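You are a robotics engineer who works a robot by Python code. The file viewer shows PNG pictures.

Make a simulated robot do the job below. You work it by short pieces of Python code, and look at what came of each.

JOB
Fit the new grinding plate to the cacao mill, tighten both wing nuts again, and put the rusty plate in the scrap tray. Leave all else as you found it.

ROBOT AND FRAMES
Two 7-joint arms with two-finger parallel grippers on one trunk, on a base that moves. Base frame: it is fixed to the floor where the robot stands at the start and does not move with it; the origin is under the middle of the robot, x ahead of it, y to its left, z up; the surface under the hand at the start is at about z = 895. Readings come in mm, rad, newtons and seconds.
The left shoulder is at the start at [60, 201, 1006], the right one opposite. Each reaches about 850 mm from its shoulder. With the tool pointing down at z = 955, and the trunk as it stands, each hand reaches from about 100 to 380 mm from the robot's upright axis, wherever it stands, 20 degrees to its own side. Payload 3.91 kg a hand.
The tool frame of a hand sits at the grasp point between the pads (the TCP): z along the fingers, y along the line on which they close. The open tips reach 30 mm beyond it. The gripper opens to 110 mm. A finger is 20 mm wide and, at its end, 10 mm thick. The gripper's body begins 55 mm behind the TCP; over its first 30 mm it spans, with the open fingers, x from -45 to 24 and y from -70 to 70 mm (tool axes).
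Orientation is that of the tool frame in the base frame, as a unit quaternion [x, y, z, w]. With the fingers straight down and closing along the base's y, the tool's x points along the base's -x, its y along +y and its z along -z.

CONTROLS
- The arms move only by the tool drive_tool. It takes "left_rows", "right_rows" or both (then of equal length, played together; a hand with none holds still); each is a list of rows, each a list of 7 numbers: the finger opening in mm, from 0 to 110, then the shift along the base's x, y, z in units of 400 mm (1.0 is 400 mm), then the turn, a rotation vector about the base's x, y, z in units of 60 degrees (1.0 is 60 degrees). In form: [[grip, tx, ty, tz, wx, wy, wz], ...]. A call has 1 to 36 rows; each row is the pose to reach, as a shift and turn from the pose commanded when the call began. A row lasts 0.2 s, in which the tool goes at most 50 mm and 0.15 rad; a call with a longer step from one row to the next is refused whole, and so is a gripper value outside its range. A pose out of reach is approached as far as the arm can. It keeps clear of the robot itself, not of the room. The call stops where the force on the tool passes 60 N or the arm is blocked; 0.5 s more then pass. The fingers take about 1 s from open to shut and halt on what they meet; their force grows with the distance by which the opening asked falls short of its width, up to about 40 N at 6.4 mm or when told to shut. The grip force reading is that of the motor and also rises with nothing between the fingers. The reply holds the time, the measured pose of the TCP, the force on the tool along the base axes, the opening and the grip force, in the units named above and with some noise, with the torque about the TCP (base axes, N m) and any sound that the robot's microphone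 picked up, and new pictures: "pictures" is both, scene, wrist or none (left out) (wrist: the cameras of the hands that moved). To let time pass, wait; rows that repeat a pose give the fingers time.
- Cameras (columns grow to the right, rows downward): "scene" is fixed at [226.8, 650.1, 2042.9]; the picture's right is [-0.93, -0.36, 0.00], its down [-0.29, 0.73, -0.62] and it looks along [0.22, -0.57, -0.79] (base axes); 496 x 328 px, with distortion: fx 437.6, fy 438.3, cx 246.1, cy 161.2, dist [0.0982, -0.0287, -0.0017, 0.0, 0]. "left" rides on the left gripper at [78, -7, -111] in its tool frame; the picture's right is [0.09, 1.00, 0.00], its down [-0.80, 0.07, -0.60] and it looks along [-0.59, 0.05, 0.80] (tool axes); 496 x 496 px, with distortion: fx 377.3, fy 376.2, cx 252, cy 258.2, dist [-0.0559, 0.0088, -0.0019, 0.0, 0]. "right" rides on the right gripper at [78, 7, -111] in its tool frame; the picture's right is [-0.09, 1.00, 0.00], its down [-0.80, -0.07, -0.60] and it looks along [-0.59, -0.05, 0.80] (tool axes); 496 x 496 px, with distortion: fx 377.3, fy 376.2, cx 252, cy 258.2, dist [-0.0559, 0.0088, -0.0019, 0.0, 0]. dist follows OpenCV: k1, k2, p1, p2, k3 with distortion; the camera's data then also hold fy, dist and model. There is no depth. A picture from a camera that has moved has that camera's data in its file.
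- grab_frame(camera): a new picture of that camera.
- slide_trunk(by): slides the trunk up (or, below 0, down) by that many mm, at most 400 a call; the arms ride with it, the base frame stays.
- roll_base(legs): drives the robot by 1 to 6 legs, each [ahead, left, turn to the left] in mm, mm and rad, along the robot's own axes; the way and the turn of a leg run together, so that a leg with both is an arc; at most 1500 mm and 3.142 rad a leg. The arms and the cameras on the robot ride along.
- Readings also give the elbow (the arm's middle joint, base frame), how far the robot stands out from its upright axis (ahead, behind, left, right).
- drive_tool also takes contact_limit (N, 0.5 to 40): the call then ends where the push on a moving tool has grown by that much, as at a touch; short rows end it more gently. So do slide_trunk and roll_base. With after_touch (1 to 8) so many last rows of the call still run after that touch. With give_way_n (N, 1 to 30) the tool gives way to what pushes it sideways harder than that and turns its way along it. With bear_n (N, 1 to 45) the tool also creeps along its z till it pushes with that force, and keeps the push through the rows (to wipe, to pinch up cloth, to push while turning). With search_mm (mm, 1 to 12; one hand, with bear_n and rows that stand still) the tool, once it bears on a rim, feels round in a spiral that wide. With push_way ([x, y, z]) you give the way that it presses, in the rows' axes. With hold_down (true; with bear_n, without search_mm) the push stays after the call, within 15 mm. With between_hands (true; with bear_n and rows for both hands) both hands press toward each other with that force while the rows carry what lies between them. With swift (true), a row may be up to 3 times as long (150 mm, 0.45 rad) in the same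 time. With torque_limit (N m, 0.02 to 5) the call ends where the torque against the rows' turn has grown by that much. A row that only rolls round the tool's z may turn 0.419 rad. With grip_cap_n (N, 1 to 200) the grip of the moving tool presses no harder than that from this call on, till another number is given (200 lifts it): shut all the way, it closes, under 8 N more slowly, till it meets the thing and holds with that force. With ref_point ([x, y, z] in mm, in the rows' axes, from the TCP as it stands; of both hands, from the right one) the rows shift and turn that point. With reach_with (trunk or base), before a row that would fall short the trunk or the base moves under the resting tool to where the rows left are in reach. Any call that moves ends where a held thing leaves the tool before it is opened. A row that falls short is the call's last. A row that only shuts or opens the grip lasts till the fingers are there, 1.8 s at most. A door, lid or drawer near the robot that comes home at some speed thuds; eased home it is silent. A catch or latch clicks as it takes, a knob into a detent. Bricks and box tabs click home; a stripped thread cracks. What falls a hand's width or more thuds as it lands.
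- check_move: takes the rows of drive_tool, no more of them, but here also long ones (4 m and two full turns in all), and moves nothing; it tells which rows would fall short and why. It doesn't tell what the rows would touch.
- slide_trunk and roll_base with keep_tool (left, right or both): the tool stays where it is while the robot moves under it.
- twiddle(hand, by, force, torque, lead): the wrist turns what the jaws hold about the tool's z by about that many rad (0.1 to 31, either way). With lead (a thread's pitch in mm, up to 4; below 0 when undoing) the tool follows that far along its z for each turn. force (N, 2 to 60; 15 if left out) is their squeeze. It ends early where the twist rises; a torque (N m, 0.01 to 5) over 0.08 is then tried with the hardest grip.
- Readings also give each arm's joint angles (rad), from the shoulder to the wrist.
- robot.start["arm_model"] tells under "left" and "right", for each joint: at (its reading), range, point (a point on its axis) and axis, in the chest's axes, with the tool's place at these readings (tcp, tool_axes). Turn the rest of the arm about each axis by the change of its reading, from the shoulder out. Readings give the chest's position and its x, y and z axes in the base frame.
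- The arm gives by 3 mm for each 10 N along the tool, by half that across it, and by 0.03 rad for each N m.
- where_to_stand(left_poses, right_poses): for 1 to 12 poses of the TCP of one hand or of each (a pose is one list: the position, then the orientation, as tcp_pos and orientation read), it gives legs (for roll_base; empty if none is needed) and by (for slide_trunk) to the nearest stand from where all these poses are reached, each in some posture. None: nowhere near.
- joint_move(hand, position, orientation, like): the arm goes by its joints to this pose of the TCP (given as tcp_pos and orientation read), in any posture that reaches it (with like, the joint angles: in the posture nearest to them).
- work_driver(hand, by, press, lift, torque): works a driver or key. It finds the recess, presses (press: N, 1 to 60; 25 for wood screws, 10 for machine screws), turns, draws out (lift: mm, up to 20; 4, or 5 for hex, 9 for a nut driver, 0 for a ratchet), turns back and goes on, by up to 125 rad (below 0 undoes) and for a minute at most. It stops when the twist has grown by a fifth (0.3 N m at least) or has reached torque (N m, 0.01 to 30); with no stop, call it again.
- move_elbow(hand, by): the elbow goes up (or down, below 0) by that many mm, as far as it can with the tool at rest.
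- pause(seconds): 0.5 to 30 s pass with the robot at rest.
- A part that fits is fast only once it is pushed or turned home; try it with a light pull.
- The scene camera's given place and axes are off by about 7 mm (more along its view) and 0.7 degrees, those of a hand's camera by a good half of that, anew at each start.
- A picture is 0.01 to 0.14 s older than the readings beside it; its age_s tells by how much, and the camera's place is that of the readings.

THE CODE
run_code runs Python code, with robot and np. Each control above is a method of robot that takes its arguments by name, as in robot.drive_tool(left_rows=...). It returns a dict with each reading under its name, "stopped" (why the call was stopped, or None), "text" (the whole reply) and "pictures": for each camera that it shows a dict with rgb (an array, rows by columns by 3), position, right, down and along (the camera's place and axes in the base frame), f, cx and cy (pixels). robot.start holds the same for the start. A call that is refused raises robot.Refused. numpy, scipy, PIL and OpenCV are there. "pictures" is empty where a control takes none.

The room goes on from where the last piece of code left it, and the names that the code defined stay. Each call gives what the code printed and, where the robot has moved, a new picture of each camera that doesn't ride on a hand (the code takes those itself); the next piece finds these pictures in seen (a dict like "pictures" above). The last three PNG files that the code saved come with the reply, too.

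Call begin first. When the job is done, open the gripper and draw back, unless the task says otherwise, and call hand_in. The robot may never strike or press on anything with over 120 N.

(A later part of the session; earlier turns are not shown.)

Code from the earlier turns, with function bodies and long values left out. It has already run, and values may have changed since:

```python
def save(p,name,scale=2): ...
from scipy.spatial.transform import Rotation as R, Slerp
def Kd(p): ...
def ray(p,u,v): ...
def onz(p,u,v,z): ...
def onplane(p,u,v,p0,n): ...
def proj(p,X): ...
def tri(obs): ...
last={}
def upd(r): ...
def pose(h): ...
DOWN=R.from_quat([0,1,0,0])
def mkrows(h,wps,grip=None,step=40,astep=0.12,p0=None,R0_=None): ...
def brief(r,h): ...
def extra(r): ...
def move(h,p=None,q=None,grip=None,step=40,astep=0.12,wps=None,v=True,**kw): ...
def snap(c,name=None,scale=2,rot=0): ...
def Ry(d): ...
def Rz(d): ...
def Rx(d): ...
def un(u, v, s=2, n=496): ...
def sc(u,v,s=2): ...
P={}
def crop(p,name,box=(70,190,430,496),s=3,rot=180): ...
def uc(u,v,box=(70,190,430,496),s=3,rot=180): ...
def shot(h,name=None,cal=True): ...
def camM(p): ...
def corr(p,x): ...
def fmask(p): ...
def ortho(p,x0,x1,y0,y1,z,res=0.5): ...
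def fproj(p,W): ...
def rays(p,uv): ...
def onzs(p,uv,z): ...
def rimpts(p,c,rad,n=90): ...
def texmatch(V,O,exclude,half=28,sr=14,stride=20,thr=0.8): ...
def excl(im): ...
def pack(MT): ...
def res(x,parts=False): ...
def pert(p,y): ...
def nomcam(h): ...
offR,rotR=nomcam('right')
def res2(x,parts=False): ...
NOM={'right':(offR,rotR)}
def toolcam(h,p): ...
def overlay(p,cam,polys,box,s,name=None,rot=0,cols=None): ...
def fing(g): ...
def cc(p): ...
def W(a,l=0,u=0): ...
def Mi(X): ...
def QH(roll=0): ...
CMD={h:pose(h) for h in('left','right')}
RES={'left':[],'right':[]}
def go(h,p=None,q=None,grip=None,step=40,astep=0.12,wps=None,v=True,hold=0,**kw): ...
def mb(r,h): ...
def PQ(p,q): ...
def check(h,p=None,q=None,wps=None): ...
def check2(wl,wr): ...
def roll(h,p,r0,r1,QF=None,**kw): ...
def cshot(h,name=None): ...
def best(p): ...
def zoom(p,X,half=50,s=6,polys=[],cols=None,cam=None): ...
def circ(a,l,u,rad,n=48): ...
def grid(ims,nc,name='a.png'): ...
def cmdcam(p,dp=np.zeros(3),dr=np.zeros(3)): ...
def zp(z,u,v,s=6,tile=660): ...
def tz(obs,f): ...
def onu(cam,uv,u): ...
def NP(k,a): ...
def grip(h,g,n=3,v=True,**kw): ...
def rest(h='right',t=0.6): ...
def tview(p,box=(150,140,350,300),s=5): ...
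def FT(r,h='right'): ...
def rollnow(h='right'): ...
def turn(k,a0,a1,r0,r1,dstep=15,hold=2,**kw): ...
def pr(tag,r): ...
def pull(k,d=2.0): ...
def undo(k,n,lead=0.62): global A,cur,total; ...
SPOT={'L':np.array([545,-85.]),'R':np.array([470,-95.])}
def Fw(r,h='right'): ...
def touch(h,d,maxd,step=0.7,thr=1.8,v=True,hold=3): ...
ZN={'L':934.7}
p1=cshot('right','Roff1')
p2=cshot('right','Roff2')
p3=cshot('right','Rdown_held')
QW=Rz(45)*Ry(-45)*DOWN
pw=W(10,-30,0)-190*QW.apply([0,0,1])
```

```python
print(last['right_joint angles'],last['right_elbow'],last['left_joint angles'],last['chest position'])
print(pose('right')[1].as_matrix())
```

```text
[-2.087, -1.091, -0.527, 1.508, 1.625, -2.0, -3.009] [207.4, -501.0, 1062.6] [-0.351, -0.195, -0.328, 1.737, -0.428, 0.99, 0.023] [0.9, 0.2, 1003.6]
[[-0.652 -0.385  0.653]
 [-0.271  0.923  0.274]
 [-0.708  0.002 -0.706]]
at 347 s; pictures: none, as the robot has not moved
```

```python
for tgt in ([370,-400,1260],[340,-380,1280]):
    check('right',tgt,None)
r=upd(robot.move_elbow(hand='right',by=200));print(r['text'])
```

```text
1 right hand would fall short: row 1 (row 1: joint 6, 7 at its end (1 is at the shoulder); short by 43.0 mm and 0.017 rad; another posture of the arm reaches the last pose; with reach_with the robot looks for a place from which the rows are in reach)
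2 every row is in reach
t: 347.7
left_tcp_pos: [427.0, 330.0, 1149.7]
left_orientation: [0.001, 0.955, 0.001, 0.298]
left_wrist_force: [-0.5, 0.2, 0.7]
left_wrist_torque: [0.02, 0.02, 0.0]
left_finger_gap: 110.1
left_grasp_force: 0.1
left_joint angles: [-0.351, -0.195, -0.328, 1.737, -0.428, 0.991, 0.023]
left_elbow: [-4.3, 334.4, 1309.0]
right_tcp_pos: [426.4, -369.0, 1207.4]
right_orientation: [-0.18, 0.906, 0.075, 0.376]
right_wrist_force: [-0.5, 0.4, -0.3]
right_wrist_torque: [0.01, -0.01, -0.02]
right_finger_gap: 109.8
right_grasp_force: 0.0
right_joint angles: [-2.047, -1.068, -0.557, 1.508, 1.667, -1.957, -3.012]
right_elbow: [196.9, -505.7, 1071.1]
right hand out of reach, approached as far as the arm can: row 1
trunk travel left (down, up): [-452.0, 138.0]
robot x, y, heading: [0.7, -1.4, 0.004]
stands out: [477.0, 287.0, 400.0, 576.0]
chest position: [0.7, 0.2, 1003.6]
chest axes: [[1.0, 0.0, -0.0009], [0.0, 1.0, 0.0005], [0.0009, -0.0005, 1.0]]
at 348 s; pictures: scene
```

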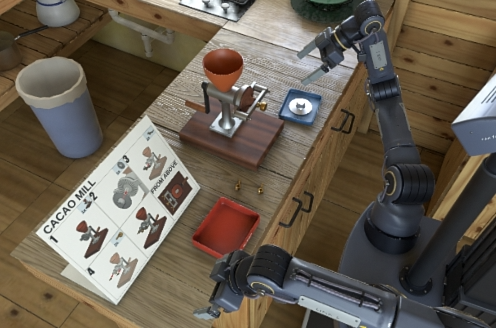

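```python
AM=robot.start['arm_model']
def fk(h,qj):
    m=AM[h];pts_=[np.array(p,float) for p in m['point']]+[np.array(m['tcp'],float)];ax=[np.array(a,float) for a in m['axis']]
    Rt=R.from_matrix(np.array(m['tool_axes']).T)
    for i in range(7):
        Ri=R.from_rotvec(ax[i]/np.linalg.norm(ax[i])*(qj[i]-m['at'][i]))
        for j in range(i+1,8):pts_[j]=pts_[i]+Ri.apply(pts_[j]-pts_[i])
        for j in range(i+1,7):ax[j]=Ri.apply(ax[j])
        Rt=Ri*Rt
    C=np.array(last['chest axes']).T;c=np.array(last['chest position'])
    return np.array([c+C@p for p in pts_]),R.from_matrix(C)*Rt
r=go('right',[340,-380,1280],None)
j0=np.array(last['right_joint angles']);print(j0,fk('right',j0)[0][-1])
for j1 in ([0.152,-0.038,0.005,1.475,-0.347,1.646,-0.183],[0.068,-0.304,0.152,1.862,-0.389,0.737,0.112],[-0.3,-0.4,0.1,1.6,-0.5,0.9,0]):
    print('to',j1)
    for t in np.linspace(0,1,7):
        Pp,Q=fk('right',j0+(np.array(j1)-j0)*t);print('  elbow',Pp[3].round(),'wrist',Pp[5].round(),'tcp',Pp[7].round(),'z',Q.apply([0,0,1]).round(2))
```

```text
right W [ 341.  -379.3 1281.4] M [-187.3 -124.   195.4] cmdM [-188.2 -124.9  194. ] rot [-27.9  44.  -11.5] Fm [-0.6  0.3  1. ] Tm [0.02 0.03 0.  ] gap 109.8 gf 0.0 stop None
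[-1.841 -0.846 -0.405  1.377  1.913 -2.021 -3.011] [ 339.647 -377.892 1283.075]
to [0.152, -0.038, 0.005, 1.475, -0.347, 1.646, -0.183]
  elbow [ 127. -506. 1135.] wrist [ 206. -434. 1428.] tcp [ 340. -378. 1283.] z [ 0.65  0.27 -0.71]
  elbow [  46. -495. 1173.] wrist [ 158. -408. 1450.] tcp [ 357. -449. 1420.] z [ 0.97 -0.2  -0.15]
  elbow [ -11. -457. 1216.] wrist [ 149. -364. 1466.] tcp [ 314. -436. 1566.] z [ 0.8  -0.35  0.48]
  elbow [ -37. -407. 1258.] wrist [ 178. -324. 1469.] tcp [ 323. -308. 1613.] z [0.71 0.08 0.7 ]
  elbow [ -30. -358. 1293.] wrist [ 234. -307. 1451.] tcp [ 409. -210. 1497.] z [0.85 0.47 0.22]
  elbow [   2. -324. 1317.] wrist [ 300. -322. 1411.] tcp [ 448. -251. 1288.] z [ 0.72  0.34 -0.6 ]
  elbow [  47. -314. 1326.] wrist [ 353. -371. 1349.] tcp [ 353. -371. 1144.] z [ 0. -0. -1.]
to [0.068, -0.304, 0.152, 1.862, -0.389, 0.737, 0.112]
  elbow [ 127. -506. 1135.] wrist [ 206. -434. 1428.] tcp [ 340. -378. 1283.] z [ 0.65  0.27 -0.71]
  elbow [  48. -502. 1159.] wrist [ 153. -406. 1437.] tcp [ 345. -450. 1383.] z [ 0.94 -0.22 -0.27]
  elbow [ -15. -475. 1191.] wrist [ 132. -360. 1441.] tcp [ 299. -460. 1504.] z [ 0.82 -0.49  0.31]
  elbow [ -57. -431. 1225.] wrist [ 143. -313. 1434.] tcp [ 280. -364. 1578.] z [ 0.67 -0.25  0.7 ]
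  elbow [ -73. -382. 1260.] wrist [ 179. -280. 1412.] tcp [ 338. -242. 1535.] z [0.78 0.19 0.6 ]
  elbow [ -66. -337. 1290.] wrist [ 226. -269. 1375.] tcp [ 421. -206. 1378.] z [0.95 0.31 0.01]
  elbow [ -42. -304. 1313.] wrist [ 269. -283. 1324.] tcp [ 427. -283. 1192.] z [ 0.77 -0.   -0.64]
to [-0.3, -0.4, 0.1, 1.6, -0.5, 0.9, 0]
  elbow [ 127. -506. 1135.] wrist [ 206. -434. 1428.] tcp [ 340. -378. 1283.] z [ 0.65  0.27 -0.71]
  elbow [  63. -505. 1155.] wrist [ 157. -420. 1440.] tcp [ 354. -456. 1393.] z [ 0.96 -0.17 -0.23]
  elbow [   7. -487. 1179.] wrist [ 127. -391. 1450.] tcp [ 294. -483. 1527.] z [ 0.81 -0.45  0.37]
  elbow [ -35. -457. 1206.] wrist [ 119. -353. 1457.] tcp [ 235. -398. 1620.] z [ 0.57 -0.22  0.8 ]
  elbow [ -62. -420. 1235.] wrist [ 131. -317. 1458.] tcp [ 255. -262. 1612.] z [0.6  0.27 0.75]
  elbow [ -72. -380. 1262.] wrist [ 160. -288. 1450.] tcp [ 336. -196. 1499.] z [0.86 0.45 0.24]
  elbow [ -66. -344. 1287.] wrist [ 201. -274. 1432.] tcp [ 388. -254. 1351.] z [ 0.91  0.1  -0.39]
at 349 s; pictures: scene
```

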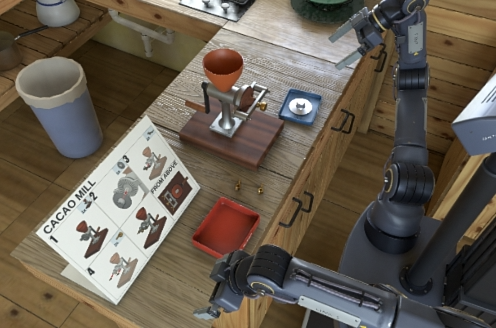

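```python
j1=[-0.1,-0.35,0.1,1.6,-0.4,1.0,0]
Pp,Q=fk('right',j1);print(Pp[7],Q.apply([0,0,1]))
try:
    r=upd(robot.joint_move(hand='right',position=[float(x) for x in Pp[7]],orientation=[float(x) for x in Q.as_quat()],like=j1));print(r['text'])
    CMD['right']=(Pp[7],Q);RES['right']=[]
except robot.Refused as e: print('refused',e)
```

```text
[ 399.969 -295.149 1294.283] [ 0.809  0.007 -0.588]
t: 354.2
left_tcp_pos: [427.9, 329.9, 1148.7]
left_orientation: [0.0, 0.954, 0.001, 0.299]
left_wrist_force: [0.9, -0.8, 0.3]
left_wrist_torque: [0.01, 0.01, -0.01]
left_finger_gap: 110.1
left_grasp_force: 0.1
left_joint angles: [-0.351, -0.195, -0.33, 1.744, -0.428, 0.984, 0.023]
left_elbow: [-2.3, 335.0, 1311.7]
right_tcp_pos: [399.9, -294.5, 1293.6]
right_orientation: [-0.038, 0.889, -0.017, 0.456]
right_wrist_force: [0.2, -0.4, -0.4]
right_wrist_torque: [0.02, 0.0, -0.02]
right_finger_gap: 109.8
right_grasp_force: 0.1
right_joint angles: [-0.066, -0.358, 0.126, 1.607, -0.389, 0.991, -0.003]
right_elbow: [-58.1, -317.6, 1302.8]
trunk travel left (down, up): [-452.0, 138.0]
robot x, y, heading: [0.7, -1.4, 0.004]
stands out: [453.0, 287.0, 401.0, 379.0]
chest position: [0.2, -0.1, 1006.9]
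chest axes: [[1.0, 0.0, -0.0005], [0.0, 1.0, -0.0001], [0.0005, 0.0001, 1.0]]
at 354 s; pictures: scene
```

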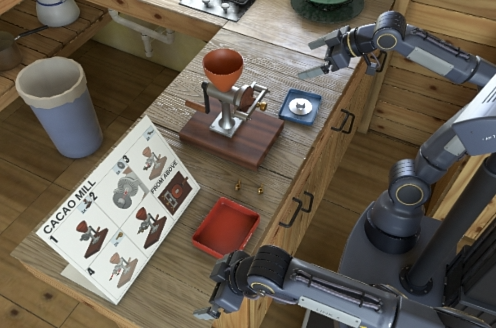

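```python
def J(h='right'):print(h,last[h+'_joint angles'],last[h+'_elbow'])
QW=Rz(50)*Ry(-45)*DOWN
pw=W(20,-40,0)-180*QW.apply([0,0,1])
r=go('right',pw,QW,hold=1);J()
check('left',wps=[(W(-130,250,50),QH(0)),(W(-120,150,0),QH(90)),(W(-120,35,0),QH(90)),(W(-7,35,0),QH(90))])
r=go('left',wps=[(W(-130,300,60),QH(0))],grip=44,hold=1);J('left')
r=go('left',wps=[(W(-120,150,0),QH(90))],hold=1);J('left')
r=go('left',wps=[(W(-120,35,0),QH(90))],hold=1);J('left')
r=go('left',wps=[(W(-65,35,0),QH(90))],step=20,hold=2);J('left')
print(np.array(RES['left']))
NOM['left']=(offR*[1,-1,1],R.from_matrix(np.diag([1,-1,1])@rotR.as_matrix()@np.diag([-1,1,1])))
p=cshot('left','b0');Q=R.from_quat(p['q']);print(Q.inv().apply(p['position']-p['tcp']),(Q.inv()*R.from_matrix(camM(p))*NOM['left'][1].inv()).as_rotvec())
def bridgepolys(da=0):
    return [circ(12+da,65.5,-0.6,10.5),circ(12+da,-66.2,-0.5,10.5),circ(-16.5+da,-0.4,-0.6,13),[W(12+da,57,8.5),W(12+da,-57,8.5),W(12+da,-57,-9.7),W(12+da,57,-9.7),W(12+da,57,8.5)]]
overlay(p,best(p),bridgepolys(),(100,0,400,330),3,'a.png')
p=cshot('right');overlay(p,best(p),bridgepolys(),(70,0,430,310),3,'b.png',180);
```

```text
right W [ 475.2 -417.7 1214.7] M [ -49.5 -146.1  128.7] cmdM [ -49.5 -146.6  127.3] rot [-53.8  41.3 -22.2] Fm [-0.2 -0.5  0.8] Tm [-0.02 -0.   -0.06] gap 109.8 gf 0.1 stop None
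right [0.052, 0.293, -0.737, 0.949, 0.737, 1.728, -1.499] [156.5, -316.5, 1308.3]
12 every row is in reach
left W [ 446.2   34.4 1145.2] M [-132.5  299.3   59.2] cmdM [-130.  300.   60.] rot [0.2 0.3 0.1] Fm [ 0.2 -0.1  0.6] Tm [0.01 0.   0.  ] gap 44.0 gf 0.0 stop None
left [-0.33, 0.227, 0.497, 2.292, -2.335, 1.112, 2.258] [130.2, 291.6, 1325.0]
left W [ 440.1 -115.5 1083.8] M [-120.6  149.7   -2.2] cmdM [-120.  150.    0.] rot [-0.1  0.3 90.3] Fm [-1.  -0.3 -0.6] Tm [0.02 0.   0.01] gap 44.0 gf 0.1 stop None
left [-0.812, 0.728, 0.291, 2.012, -2.22, 1.424, 0.766] [214.4, 132.2, 1298.3]
left W [ 425.8 -230.6 1083. ] M [-121.    33.8   -3. ] cmdM [-120.   35.    0.] rot [ 0.   0.2 90.2] Fm [ 0.5 -0.   0.2] Tm [-0.    0.03  0.  ] gap 44.0 gf 0.1 stop None
left [-0.976, 0.967, 0.314, 1.648, -2.122, 1.463, 0.623] [215.6, 52.2, 1266.8]
left W [ 480.4 -235.4 1083.3] M [-66.2  35.5  -2.7] cmdM [-65.  35.   0.] rot [ 0.   0.2 90.2] Fm [ 0.5  0.3 -0.2] Tm [0.01 0.   0.02] gap 44.0 gf 0.0 stop None
left [-0.913, 1.011, 0.267, 1.524, -2.18, 1.344, 0.583] [238.0, 50.6, 1252.2]
[[-0.7    0.6   -1.6    2.508  5.93  -1.305]
 [-2.604 -0.398 -0.762  1.751  5.56  -2.75 ]
 [-0.627 -0.182 -2.162  6.111  1.636  4.222]
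 [-1.123 -1.114 -2.962  4.114  1.756  2.225]
 [-1.125  0.688 -2.662  4.114  1.756  2.225]]
[  78.308   -6.748 -109.578] [-0.001 -0.001  0.002]
at 366 s; pictures: scene, a.png, b.png
```

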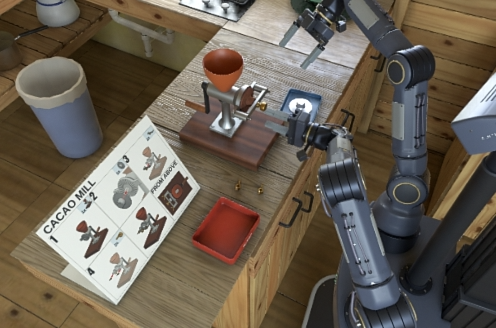

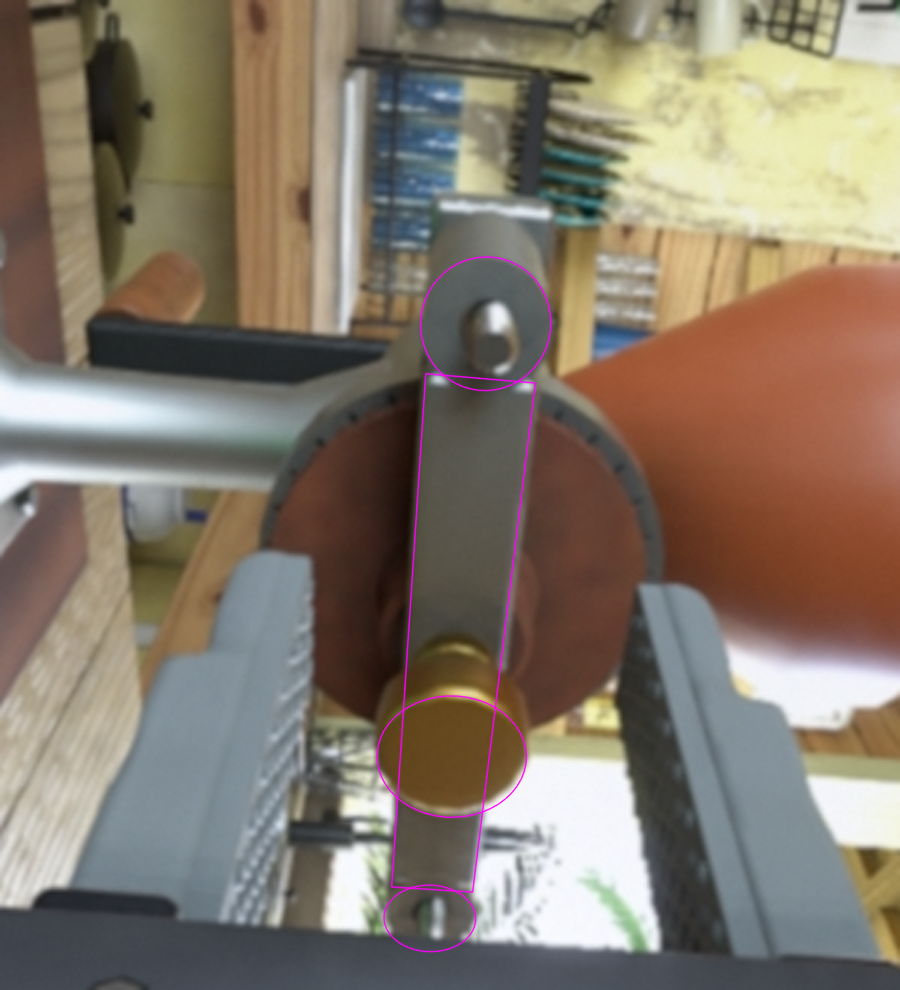

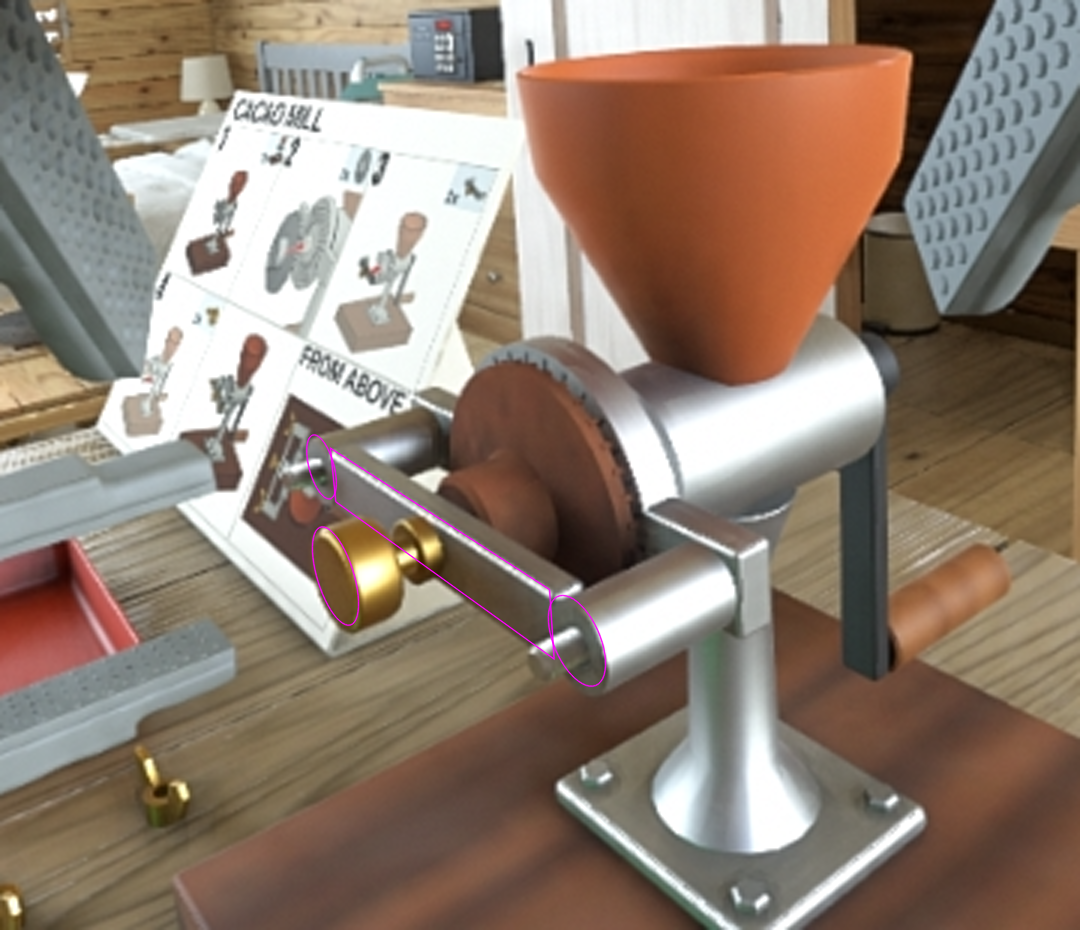

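```python
CMD['left']=(CMD['left'][0]+[-1.2,0,-2.4],R.from_rotvec([.004,.002,.002])*CMD['left'][1]);RES['left']=[]
BL=np.array([33,-0.8])
r=go('left',W(-40,*BL),QH(90),step=15,hold=1)
r=go('left',W(-5,*BL),QH(90),step=5,hold=2,contact_limit=6)
p=cshot('left');a=overlay(p,best(p),[],(100,60,400,330),3)
r=grip('left',0,3,grip_cap_n=8)
r=rest('left')
p=cshot('left');b=overlay(p,best(p),[],(100,60,400,330),3)
grid([a,b],2)
```

```text
left W [ 505.7 -240.8 1086.8] M [-40.4  33.2   0.8] cmdM [-40.   33.   -0.8] rot [-0.2  0.1 89.7] Fm [-0.7 -0.6  0.5] Tm [-0.01 -0.   -0.03] gap 44.0 gf 0.0 stop None
left W [ 540.  -244.7 1084.7] M [-5.9 33.5 -1.3] cmdM [-5.  33.  -0.8] rot [-0.4  0.1 89.7] Fm [-0.1 -0.2  0.7] Tm [-0.02 -0.04  0.01] gap 44.0 gf 0.0 stop None
left W [ 539.7 -244.7 1084.7] M [-6.2 33.4 -1.3] cmdM [-5.  33.  -0.8] rot [-0.2  0.3 89.9] Fm [ 0.   0.1 -0. ] Tm [0.05 0.09 0.02] gap 19.9 gf 6.1 stop None
left W [ 539.7 -244.6 1084.7] M [-6.2 33.5 -1.3] cmdM [-5.  33.  -0.8] rot [-0.2  0.3 89.9] Fm [-0.2 -0.1  0.1] Tm [0.04 0.12 0.02] gap 19.9 gf 6.6 stop None
at 374 s; pictures: scene, a.png
```

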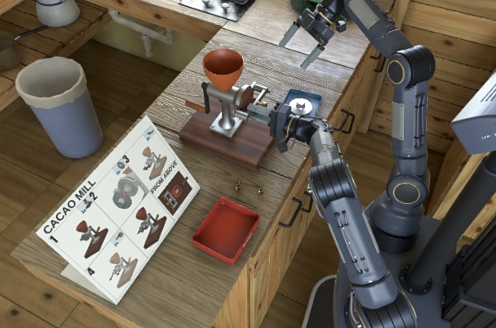

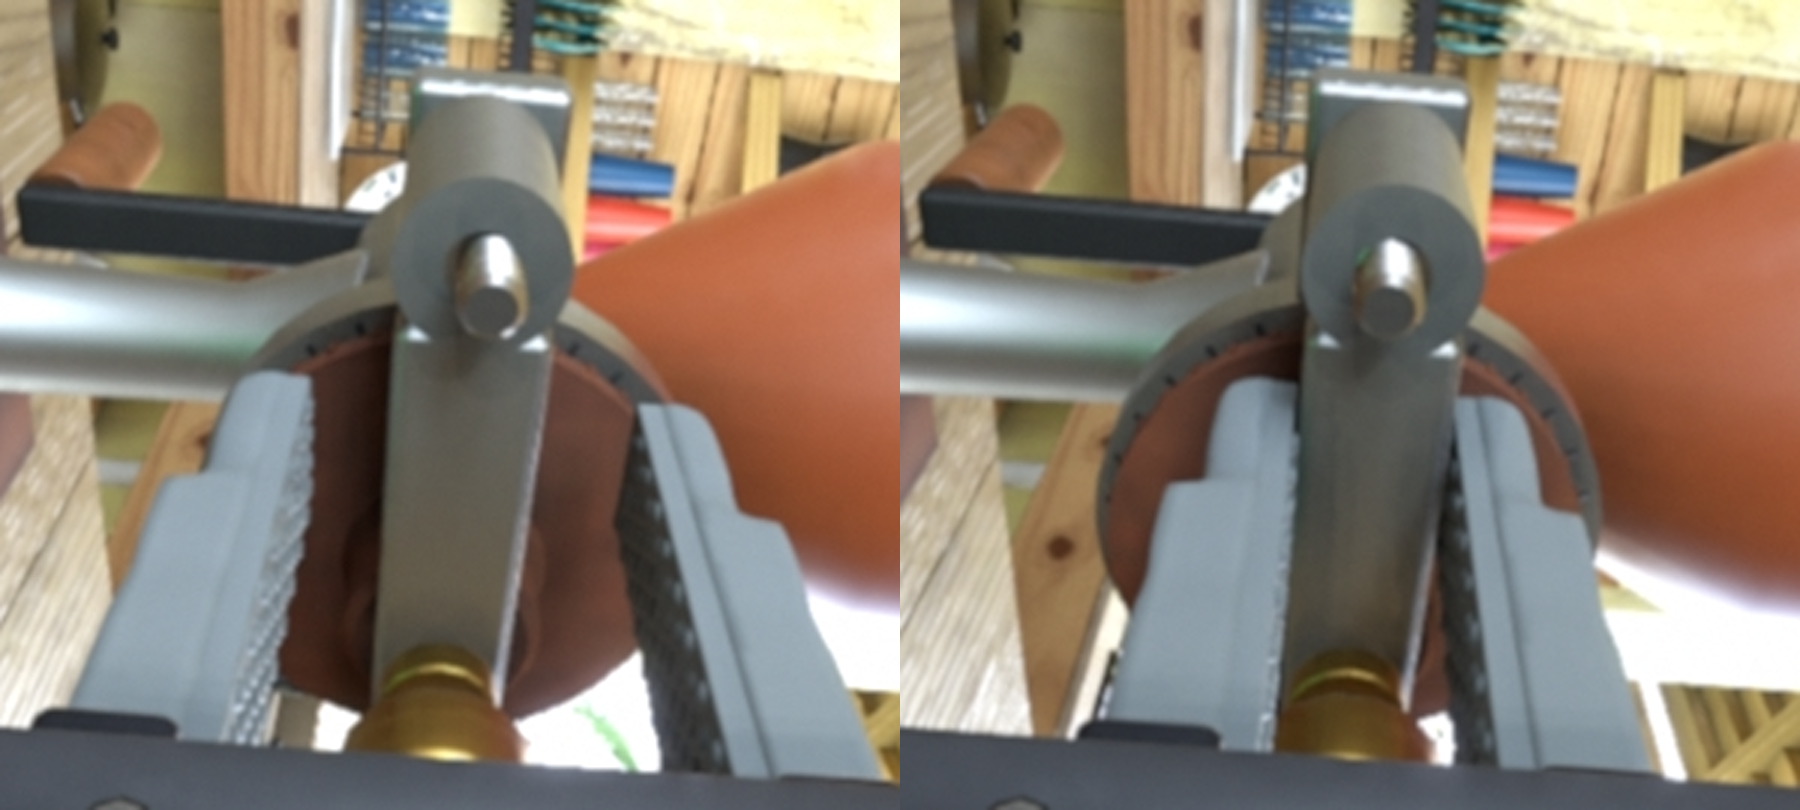

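```python
r=grip('left',0,3,grip_cap_n=200)
P['bgrip']=cshot('left');P['bgripR']=cshot('right')
for a in (-7,-10,-15,-22,-30,-38,-46,-54,-60,-66):
    r=go('left',W(a,*BL),QH(90),step=2.5,hold=2)
    F,Tq=FT(r,'left')
    if np.linalg.norm(F)>10 or r['stopped']:break
P['boff']=p=cshot('left');a=overlay(p,best(p),[],(100,20,400,330),3,'a.png')
P['boffR']=p=cshot('right');crop(p,'b.png')
```

```text
left W [ 539.8 -244.8 1084.9] M [-6.1 33.3 -1.1] cmdM [-5.  33.  -0.8] rot [-0.   0.2 89.8] Fm [0.1 0.7 0.2] Tm [0.05 0.1  0.01] gap 19.4 gf 38.9 stop None
left W [ 538.3 -245.9 1085.9] M [-7.5 32.1 -0.1] cmdM [-7.  33.  -0.8] rot [-0.2  0.4 89.8] Fm [0.7 1.3 0.5] Tm [0.03 0.08 0.01] gap 19.4 gf 38.5 stop None
left W [ 535.5 -244.8 1085.9] M [-10.4  32.8  -0.1] cmdM [-10.   33.   -0.8] rot [-0.   0.4 89.8] Fm [ 1.   0.8 -0.2] Tm [0.1  0.12 0.01] gap 19.4 gf 38.7 stop None
left W [ 531.6 -243.6 1085.9] M [-14.4  33.6  -0.1] cmdM [-15.   33.   -0.8] rot [-0.   0.4 89.8] Fm [ 0.9  1.  -0.2] Tm [0.06 0.13 0.01] gap 19.4 gf 38.3 stop None
left W [ 523.3 -243.3 1085. ] M [-22.7  32.9  -1. ] cmdM [-22.   33.   -0.8] rot [-0.   0.4 89.7] Fm [0.6 1.2 0.5] Tm [-0.03  0.12  0.03] gap 19.4 gf 38.4 stop None
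left W [ 515.7 -242.7 1085.6] M [-30.3  32.5  -0.4] cmdM [-30.   33.   -0.8] rot [-0.   0.4 89.7] Fm [ 0.6  1.5 -0.1] Tm [0.07 0.15 0.04] gap 19.4 gf 38.9 stop None
left W [ 507.6 -241.3 1085.7] M [-38.5  33.   -0.3] cmdM [-38.   33.   -0.8] rot [ 0.2  0.5 89.7] Fm [-0.   0.9 -0.2] Tm [0.06 0.16 0.02] gap 19.4 gf 38.2 stop None
left W [ 500.4 -239.6 1085.2] M [-45.8  33.8  -0.8] cmdM [-46.   33.   -0.8] rot [ 0.2  0.4 89.7] Fm [ 0.7  1.1 -0.1] Tm [0.08 0.11 0.03] gap 19.4 gf 38.3 stop None
left W [ 493.3 -239.8 1086.6] M [-52.9  32.7   0.6] cmdM [-54.   33.   -0.8] rot [ 0.1  0.4 89.8] Fm [0.4 0.7 0.2] Tm [ 0.06  0.15 -0.03] gap 19.4 gf 38.9 stop None
left W [ 485.8 -240.1 1085.5] M [-60.3  31.5  -0.5] cmdM [-60.   33.   -0.8] rot [-0.   0.2 89.9] Fm [ 0.2 -0.2 -0.2] Tm [0.1  0.01 0.01] gap 19.4 gf 38.4 stop None
left W [ 480.5 -238.1 1085.2] M [-65.8  32.9  -0.8] cmdM [-66.   33.   -0.8] rot [-0.   0.2 89.9] Fm [ 0.2 -0.   0.3] Tm [ 0.1   0.04 -0.01] gap 19.4 gf 38.8 stop None
at 388 s; pictures: scene, a.png, b.png
```

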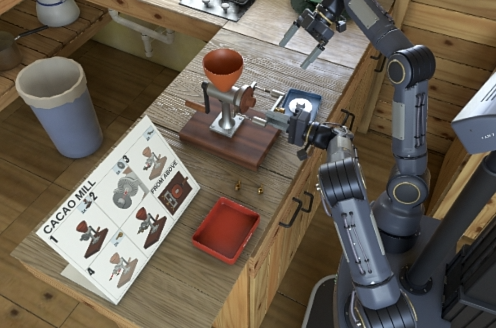

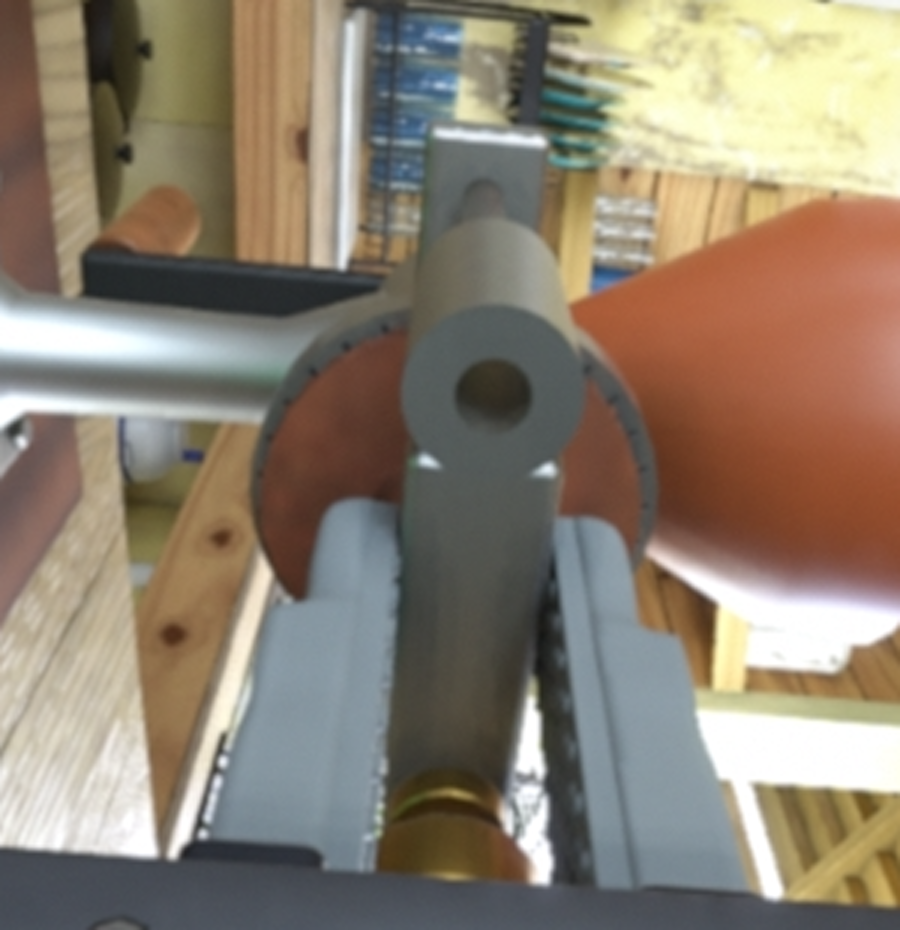

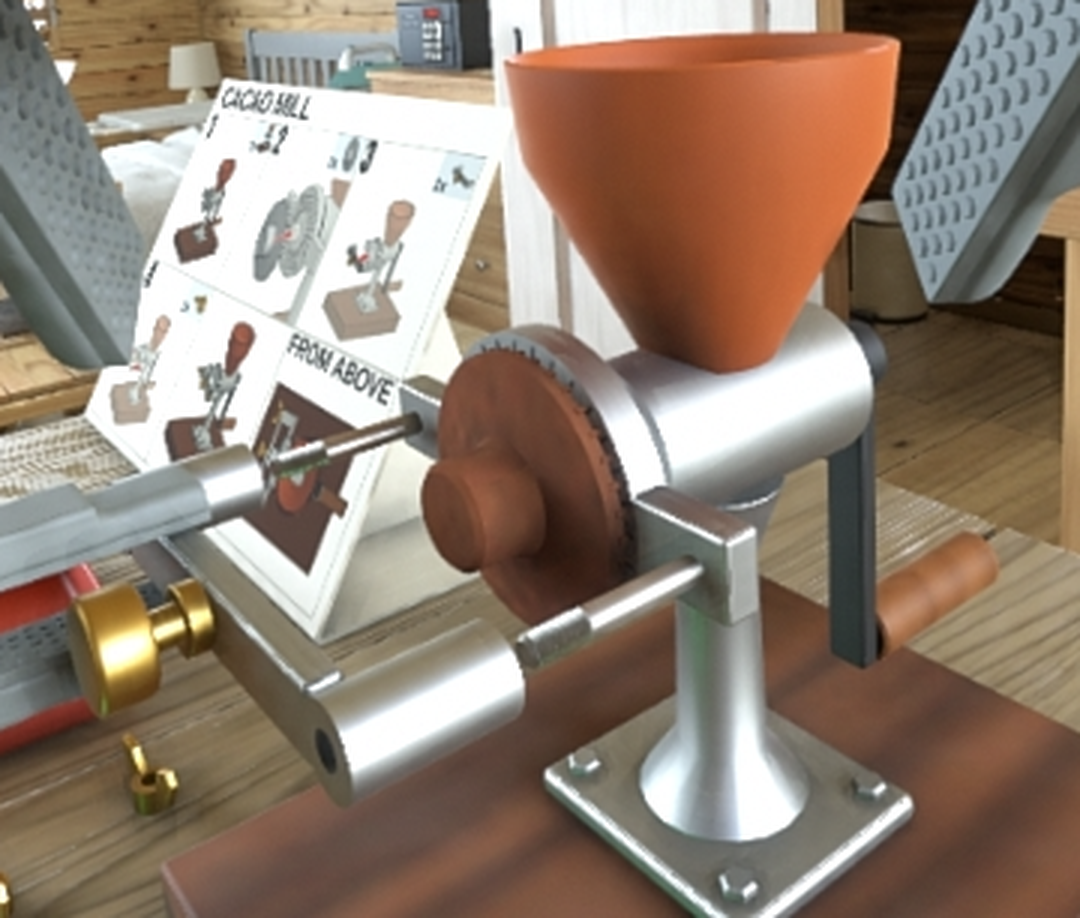

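```python
r=go('left',W(-115,*BL),QH(90),step=20,v=False)
PARK=np.array([440,330,1160.])
check('left',wps=[(W(-120,200,20),QH(90)),(PARK,QH(90))])
r=go('left',wps=[(W(-120,200,20),QH(90)),(PARK,QH(90))],step=30);J('left')
r=go('right',wps=[([420,-330,1180],Ry(-50)*DOWN)],v=False);J()
r=go('right',wps=[(W(-110,0,0),QH(0))],grip=50,hold=1);J()
r=go('right',W(-50,0,0),QH(0),step=20,hold=2);J()
print(np.array(RES['right']))
p=cshot('right','h0')
overlay(p,best(p),[circ(23,-0.4,-0.6,15),circ(50,-0.4,-0.6,42)],(100,20,400,330),3,'a.png');
```

```text
6 every row is in reach
left W [ 438.6  330.1 1159.5] M [-175.6  591.9   73.5] cmdM [-174.2  592.    74. ] rot [-0.3 -0.  89.6] Fm [-0.1  0.6 -1.9] Tm [ 0.08  0.04 -0.03] gap 19.4 gf 38.5 stop None
left [-1.051, -0.738, -0.963, 2.26, -2.674, 0.278, 0.192] [-55.5, 470.9, 1174.6]
right [-0.096, -0.333, -0.12, 1.869, -0.353, 0.721, -0.047] [-50.5, -321.8, 1301.6]
right W [ 432.5 -265.7 1084. ] M [-110.1   -0.3   -2. ] cmdM [-110.    0.    0.] rot [ 0.   0.1 -0.1] Fm [ 0.3 -0.2 -0.2] Tm [0.01 0.06 0.03] gap 49.5 gf 0.0 stop None
right [0.972, -0.086, 0.874, 2.553, 0.019, -0.967, -0.293] [42.1, -294.8, 1331.7]
right W [ 492.7 -272.5 1086.8] M [-49.5   0.2   0.8] cmdM [-50.  -0.   0.] rot [-0.1  0.2 -0. ] Fm [ 0.2  0.1 -0.3] Tm [-0.02  0.04 -0.01] gap 49.5 gf 0.2 stop None
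right [0.909, 0.168, 0.888, 2.367, 0.098, -0.955, -0.538] [95.9, -358.4, 1305.0]
[[ 0.105  0.55   1.459 -0.103  2.217 -0.826]
 [-0.6    1.4   -0.8    0.967 -2.764  2.657]
 [-0.15  -0.266 -1.962 -1.327  1.497 -0.012]
 [ 0.484  0.136  0.838  0.17   2.823  1.484]]
at 401 s; pictures: scene, a.png
```

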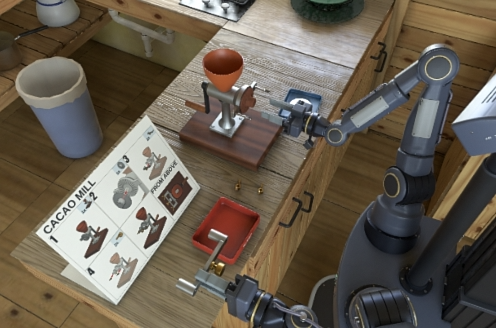

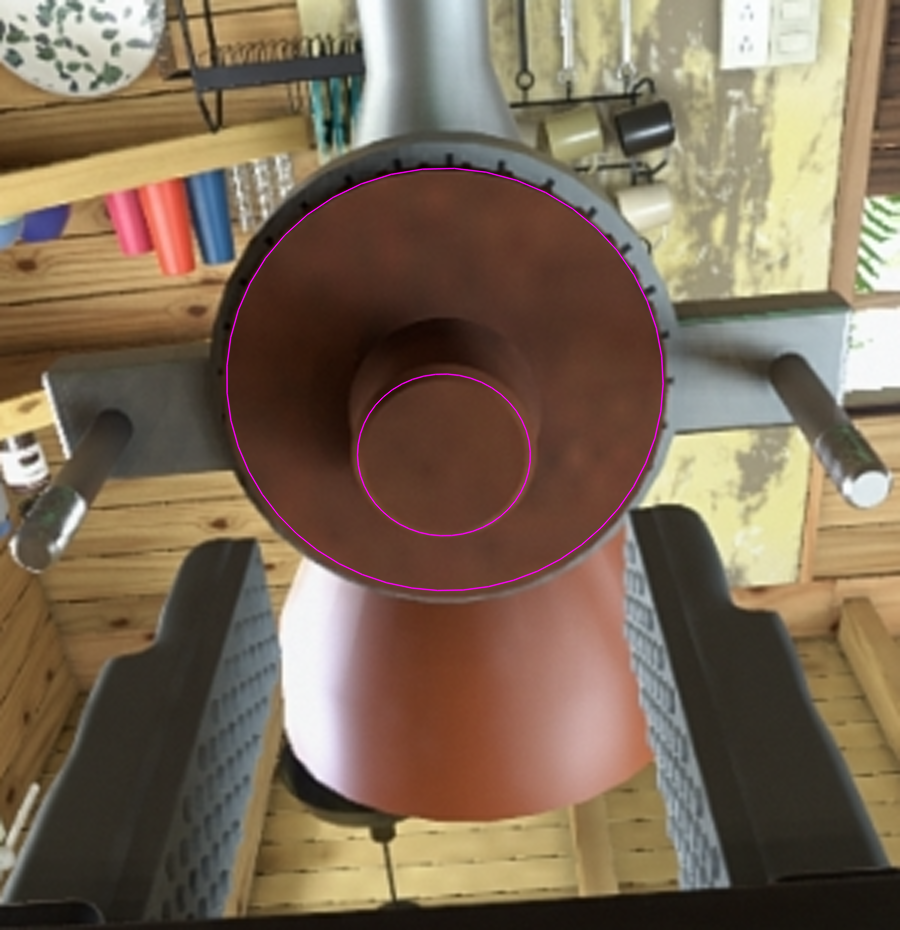

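```python
pl=[circ(22,-0.4,-0.6,15),circ(24,-0.4,-0.6,17),circ(42,-0.4,-0.6,17),circ(49,-0.4,-0.6,42),circ(53,-0.4,-0.6,42)]
p=P['boffR'];a,_=zoom(p,W(38,0,0),65,6,pl)
def hc(c,z,rad): return [[c[0]+rad*np.cos(t),c[1]+rad*np.sin(t),z] for t in np.linspace(0,2*np.pi,49)]
c=[460.4,-499.6];p=P['t6']
b,_=zoom(p,[460.4,-499.6,915],65,6,[hc(c,932,15),hc(c,930,17),hc(c,912,17),hc(c,905,42),hc(c,901,42)])
grid([a[::-1,::-1],b],2)
```

```text
at 401 s; pictures: a.png
```

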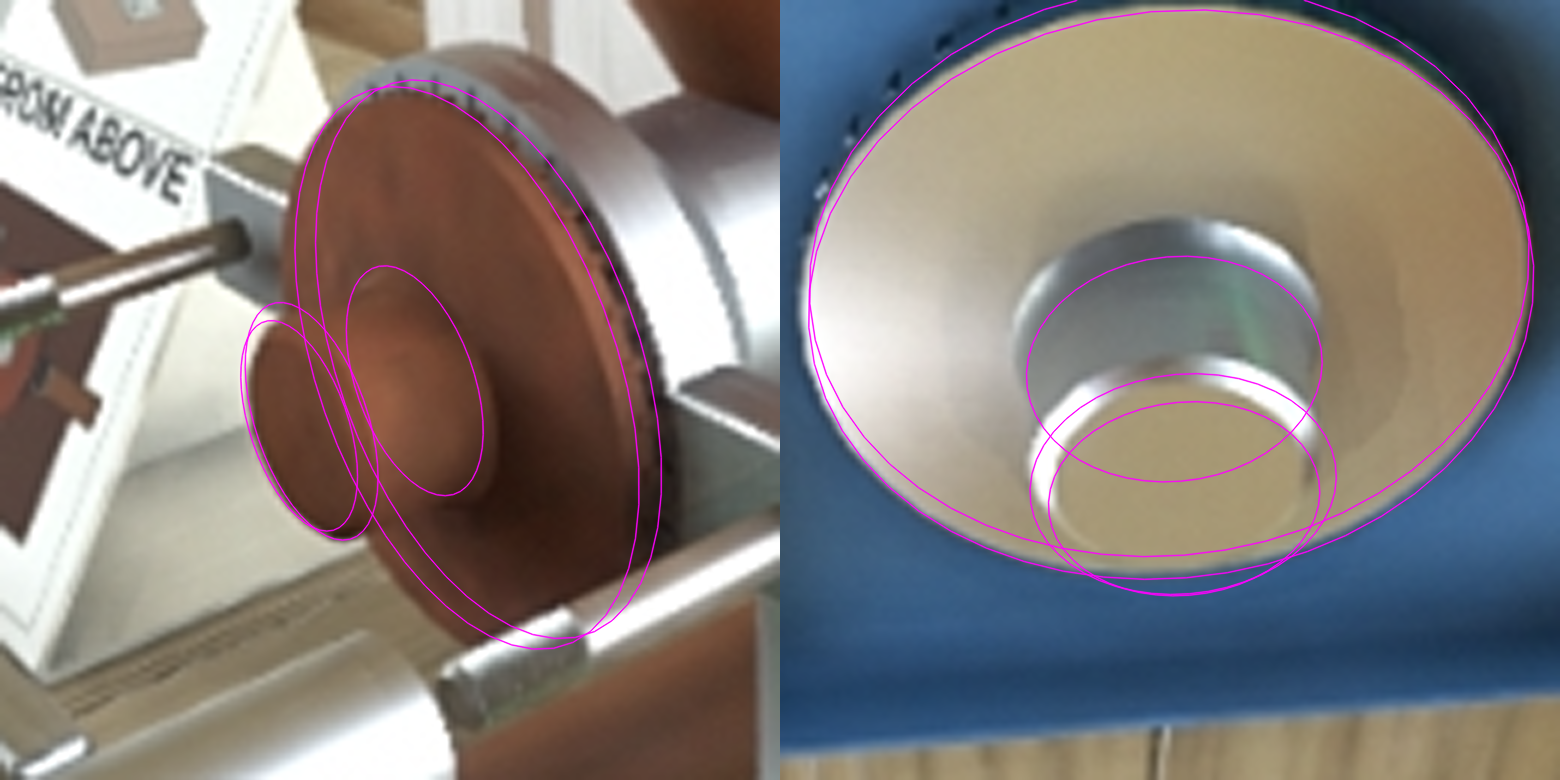

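```python
PC=np.array([-0.4,-0.4])
r=go('right',W(-10,*PC),QH(0),step=15,v=False)
r=go('right',W(13,*PC),QH(0),step=4,hold=2,contact_limit=6)
p1=cshot('right','rust_open')
r=grip('right',0,3,grip_cap_n=8)
r=grip('right',0,3,grip_cap_n=200)
r=rest();print(r['text'])
p2=cshot('right','rust_grip')
grid([tview(p,(110,40,390,320),3) for p in(p1,p2)],2)
```

```text
right W [ 554.  -280.9 1086. ] M [12.3 -0.8  0. ] cmdM [13.  -0.4 -0.4] rot [-0.2  0.1 -0. ] Fm [ 0.  -0.1 -0. ] Tm [ 0.01  0.03 -0.01] gap 49.5 gf 0.2 stop None
right W [ 554.8 -280.5 1086.7] M [13.1 -0.3  0.7] cmdM [13.  -0.4 -0.4] rot [-0.2 -0.  -0.1] Fm [-0.1 -0.1  0.9] Tm [ 0.   -0.01 -0.01] gap 32.2 gf 7.8 stop None
right W [ 554.8 -280.5 1086.7] M [13.1 -0.3  0.7] cmdM [13.  -0.4 -0.4] rot [ 0.1 -0.1 -0.2] Fm [-0.1 -0.2  2.5] Tm [ 0.02 -0.06 -0.03] gap 31.5 gf 39.2 stop None
right W [ 554.8 -280.5 1086.7] M [13.1 -0.3  0.7] cmdM [13.  -0.4 -0.4] rot [-0.1 -0.   0. ] Fm [-0.1 -0.2  2.7] Tm [ 0.02 -0.05  0.  ] gap 31.5 gf 38.7 stop None
t: 408.8
left_tcp_pos: [440.2, 331.0, 1159.9]
left_orientation: [0.527, 0.471, 0.469, 0.529]
left_wrist_force: [0.0, 0.6, -2.5]
left_mean force: [0.16, 0.18, -2.23]
left_wrist_torque: [0.1, 0.08, 0.02]
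left_finger_gap: 19.4
left_grasp_force: 38.7
left_joint angles: [-1.049, -0.733, -0.962, 2.258, -2.672, 0.274, 0.19]
left_elbow: [-53.5, 475.2, 1178.4]
right_tcp_pos: [554.8, -280.5, 1086.7]
right_orientation: [0.042, 0.706, -0.042, 0.706]
right_wrist_force: [-0.4, 1.1, 2.5]
right_mean force: [-0.16, -0.22, 2.74]
right_wrist_torque: [0.01, -0.05, 0.0]
right_finger_gap: 31.5
right_grasp_force: 38.7
right_joint angles: [0.833, 0.363, 0.871, 2.164, 0.127, -0.911, -0.709]
right_elbow: [141.5, -393.2, 1273.2]
trunk travel left (down, up): [-452.0, 138.0]
robot x, y, heading: [0.7, -1.4, 0.004]
stands out: [587.0, 287.0, 552.0, 469.0]
chest position: [1.9, 1.0, 1007.2]
chest axes: [[1.0, 0.0, -0.0009], [0.0, 1.0, -0.0004], [0.0009, 0.0004, 1.0]]
at 409 s; pictures: scene, a.png
```

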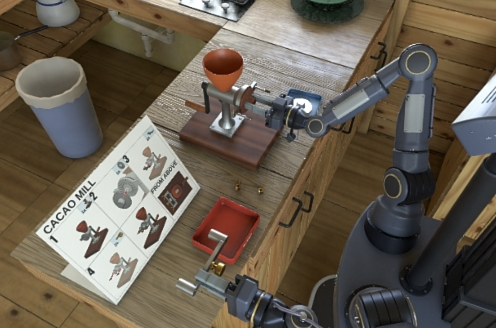

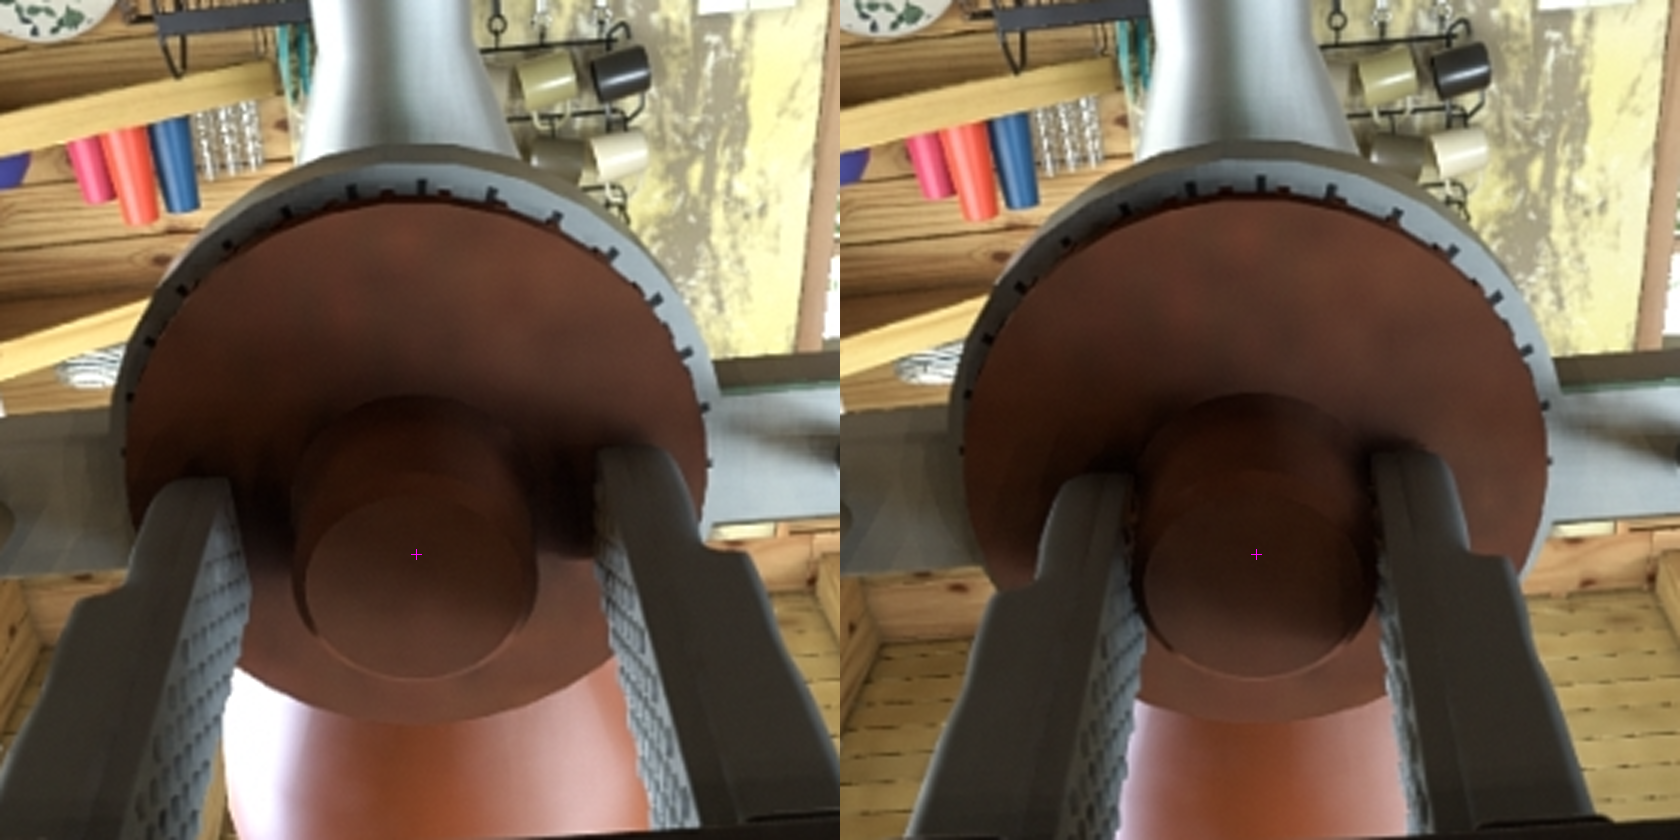

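```python
for a in (11,8,4,0,-5,-10,-16,-24):
    r=go('right',W(a,*PC),QH(0),step=2.5,hold=2)
    F,Tq=FT(r)
    if np.linalg.norm(F)>12 or r['stopped']:break
p1=cshot('right','rust_off')
grid([tview(p,(110,40,390,320),3) for p in(p1,)],1)
```

```text
right W [ 554.2 -280.8 1086.6] M [12.5 -0.7  0.6] cmdM [11.  -0.4 -0.4] rot [ 0.1 -0.1 -0.2] Fm [ 1.8 -0.6  2.5] Tm [ 0.03 -0.07 -0.01] gap 31.5 gf 39.3 stop None
right W [ 549.3 -279.7 1086. ] M [ 7.5 -0.2  0. ] cmdM [ 8.  -0.4 -0.4] rot [-0.  -0.2 -0.1] Fm [ 1.2 -0.5  2.9] Tm [ 0.01 -0.03 -0.02] gap 31.5 gf 39.2 stop None
right W [ 546.  -280.6 1087.2] M [ 4.4 -1.5  1.2] cmdM [ 4.  -0.4 -0.4] rot [-0.1 -0.1  0. ] Fm [1.7 0.1 2.8] Tm [-0.01 -0.11  0.01] gap 31.5 gf 38.6 stop None
right W [ 542.4 -279.1 1086.1] M [ 0.6 -0.4  0.1] cmdM [-0.  -0.4 -0.4] rot [-0.2 -0.2 -0.1] Fm [ 1.4 -0.3  2.7] Tm [-0.02 -0.09 -0.03] gap 31.5 gf 39.3 stop None
right W [ 537.4 -278.3 1086.4] M [-4.5 -0.2  0.4] cmdM [-5.  -0.4 -0.4] rot [-0.2 -0.2 -0.1] Fm [2.2 0.3 3.8] Tm [ 0.01 -0.13  0.02] gap 31.5 gf 39.3 stop None
right W [ 532.8 -277.8 1085.4] M [-9.1 -0.3 -0.6] cmdM [-10.   -0.4  -0.4] rot [-0.   0.3 -0.1] Fm [ 0.4 -0.3  0.1] Tm [0.01 0.11 0.02] gap 31.5 gf 38.7 stop None
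right W [ 525.  -277.2 1084.7] M [-16.9  -0.6  -1.3] cmdM [-16.   -0.4  -0.4] rot [-0.2  0.2 -0.1] Fm [-0.1 -0.2 -0.4] Tm [-0.04  0.11  0.  ] gap 31.5 gf 39.2 stop None
right W [ 517.6 -275.9 1083.3] M [-24.4  -0.2  -2.7] cmdM [-24.   -0.4  -0.4] rot [-0.   0.2 -0.1] Fm [-0.2 -0.2 -0.2] Tm [-0.01  0.11  0.01] gap 31.5 gf 38.8 stop None
at 418 s; pictures: scene, a.png
```

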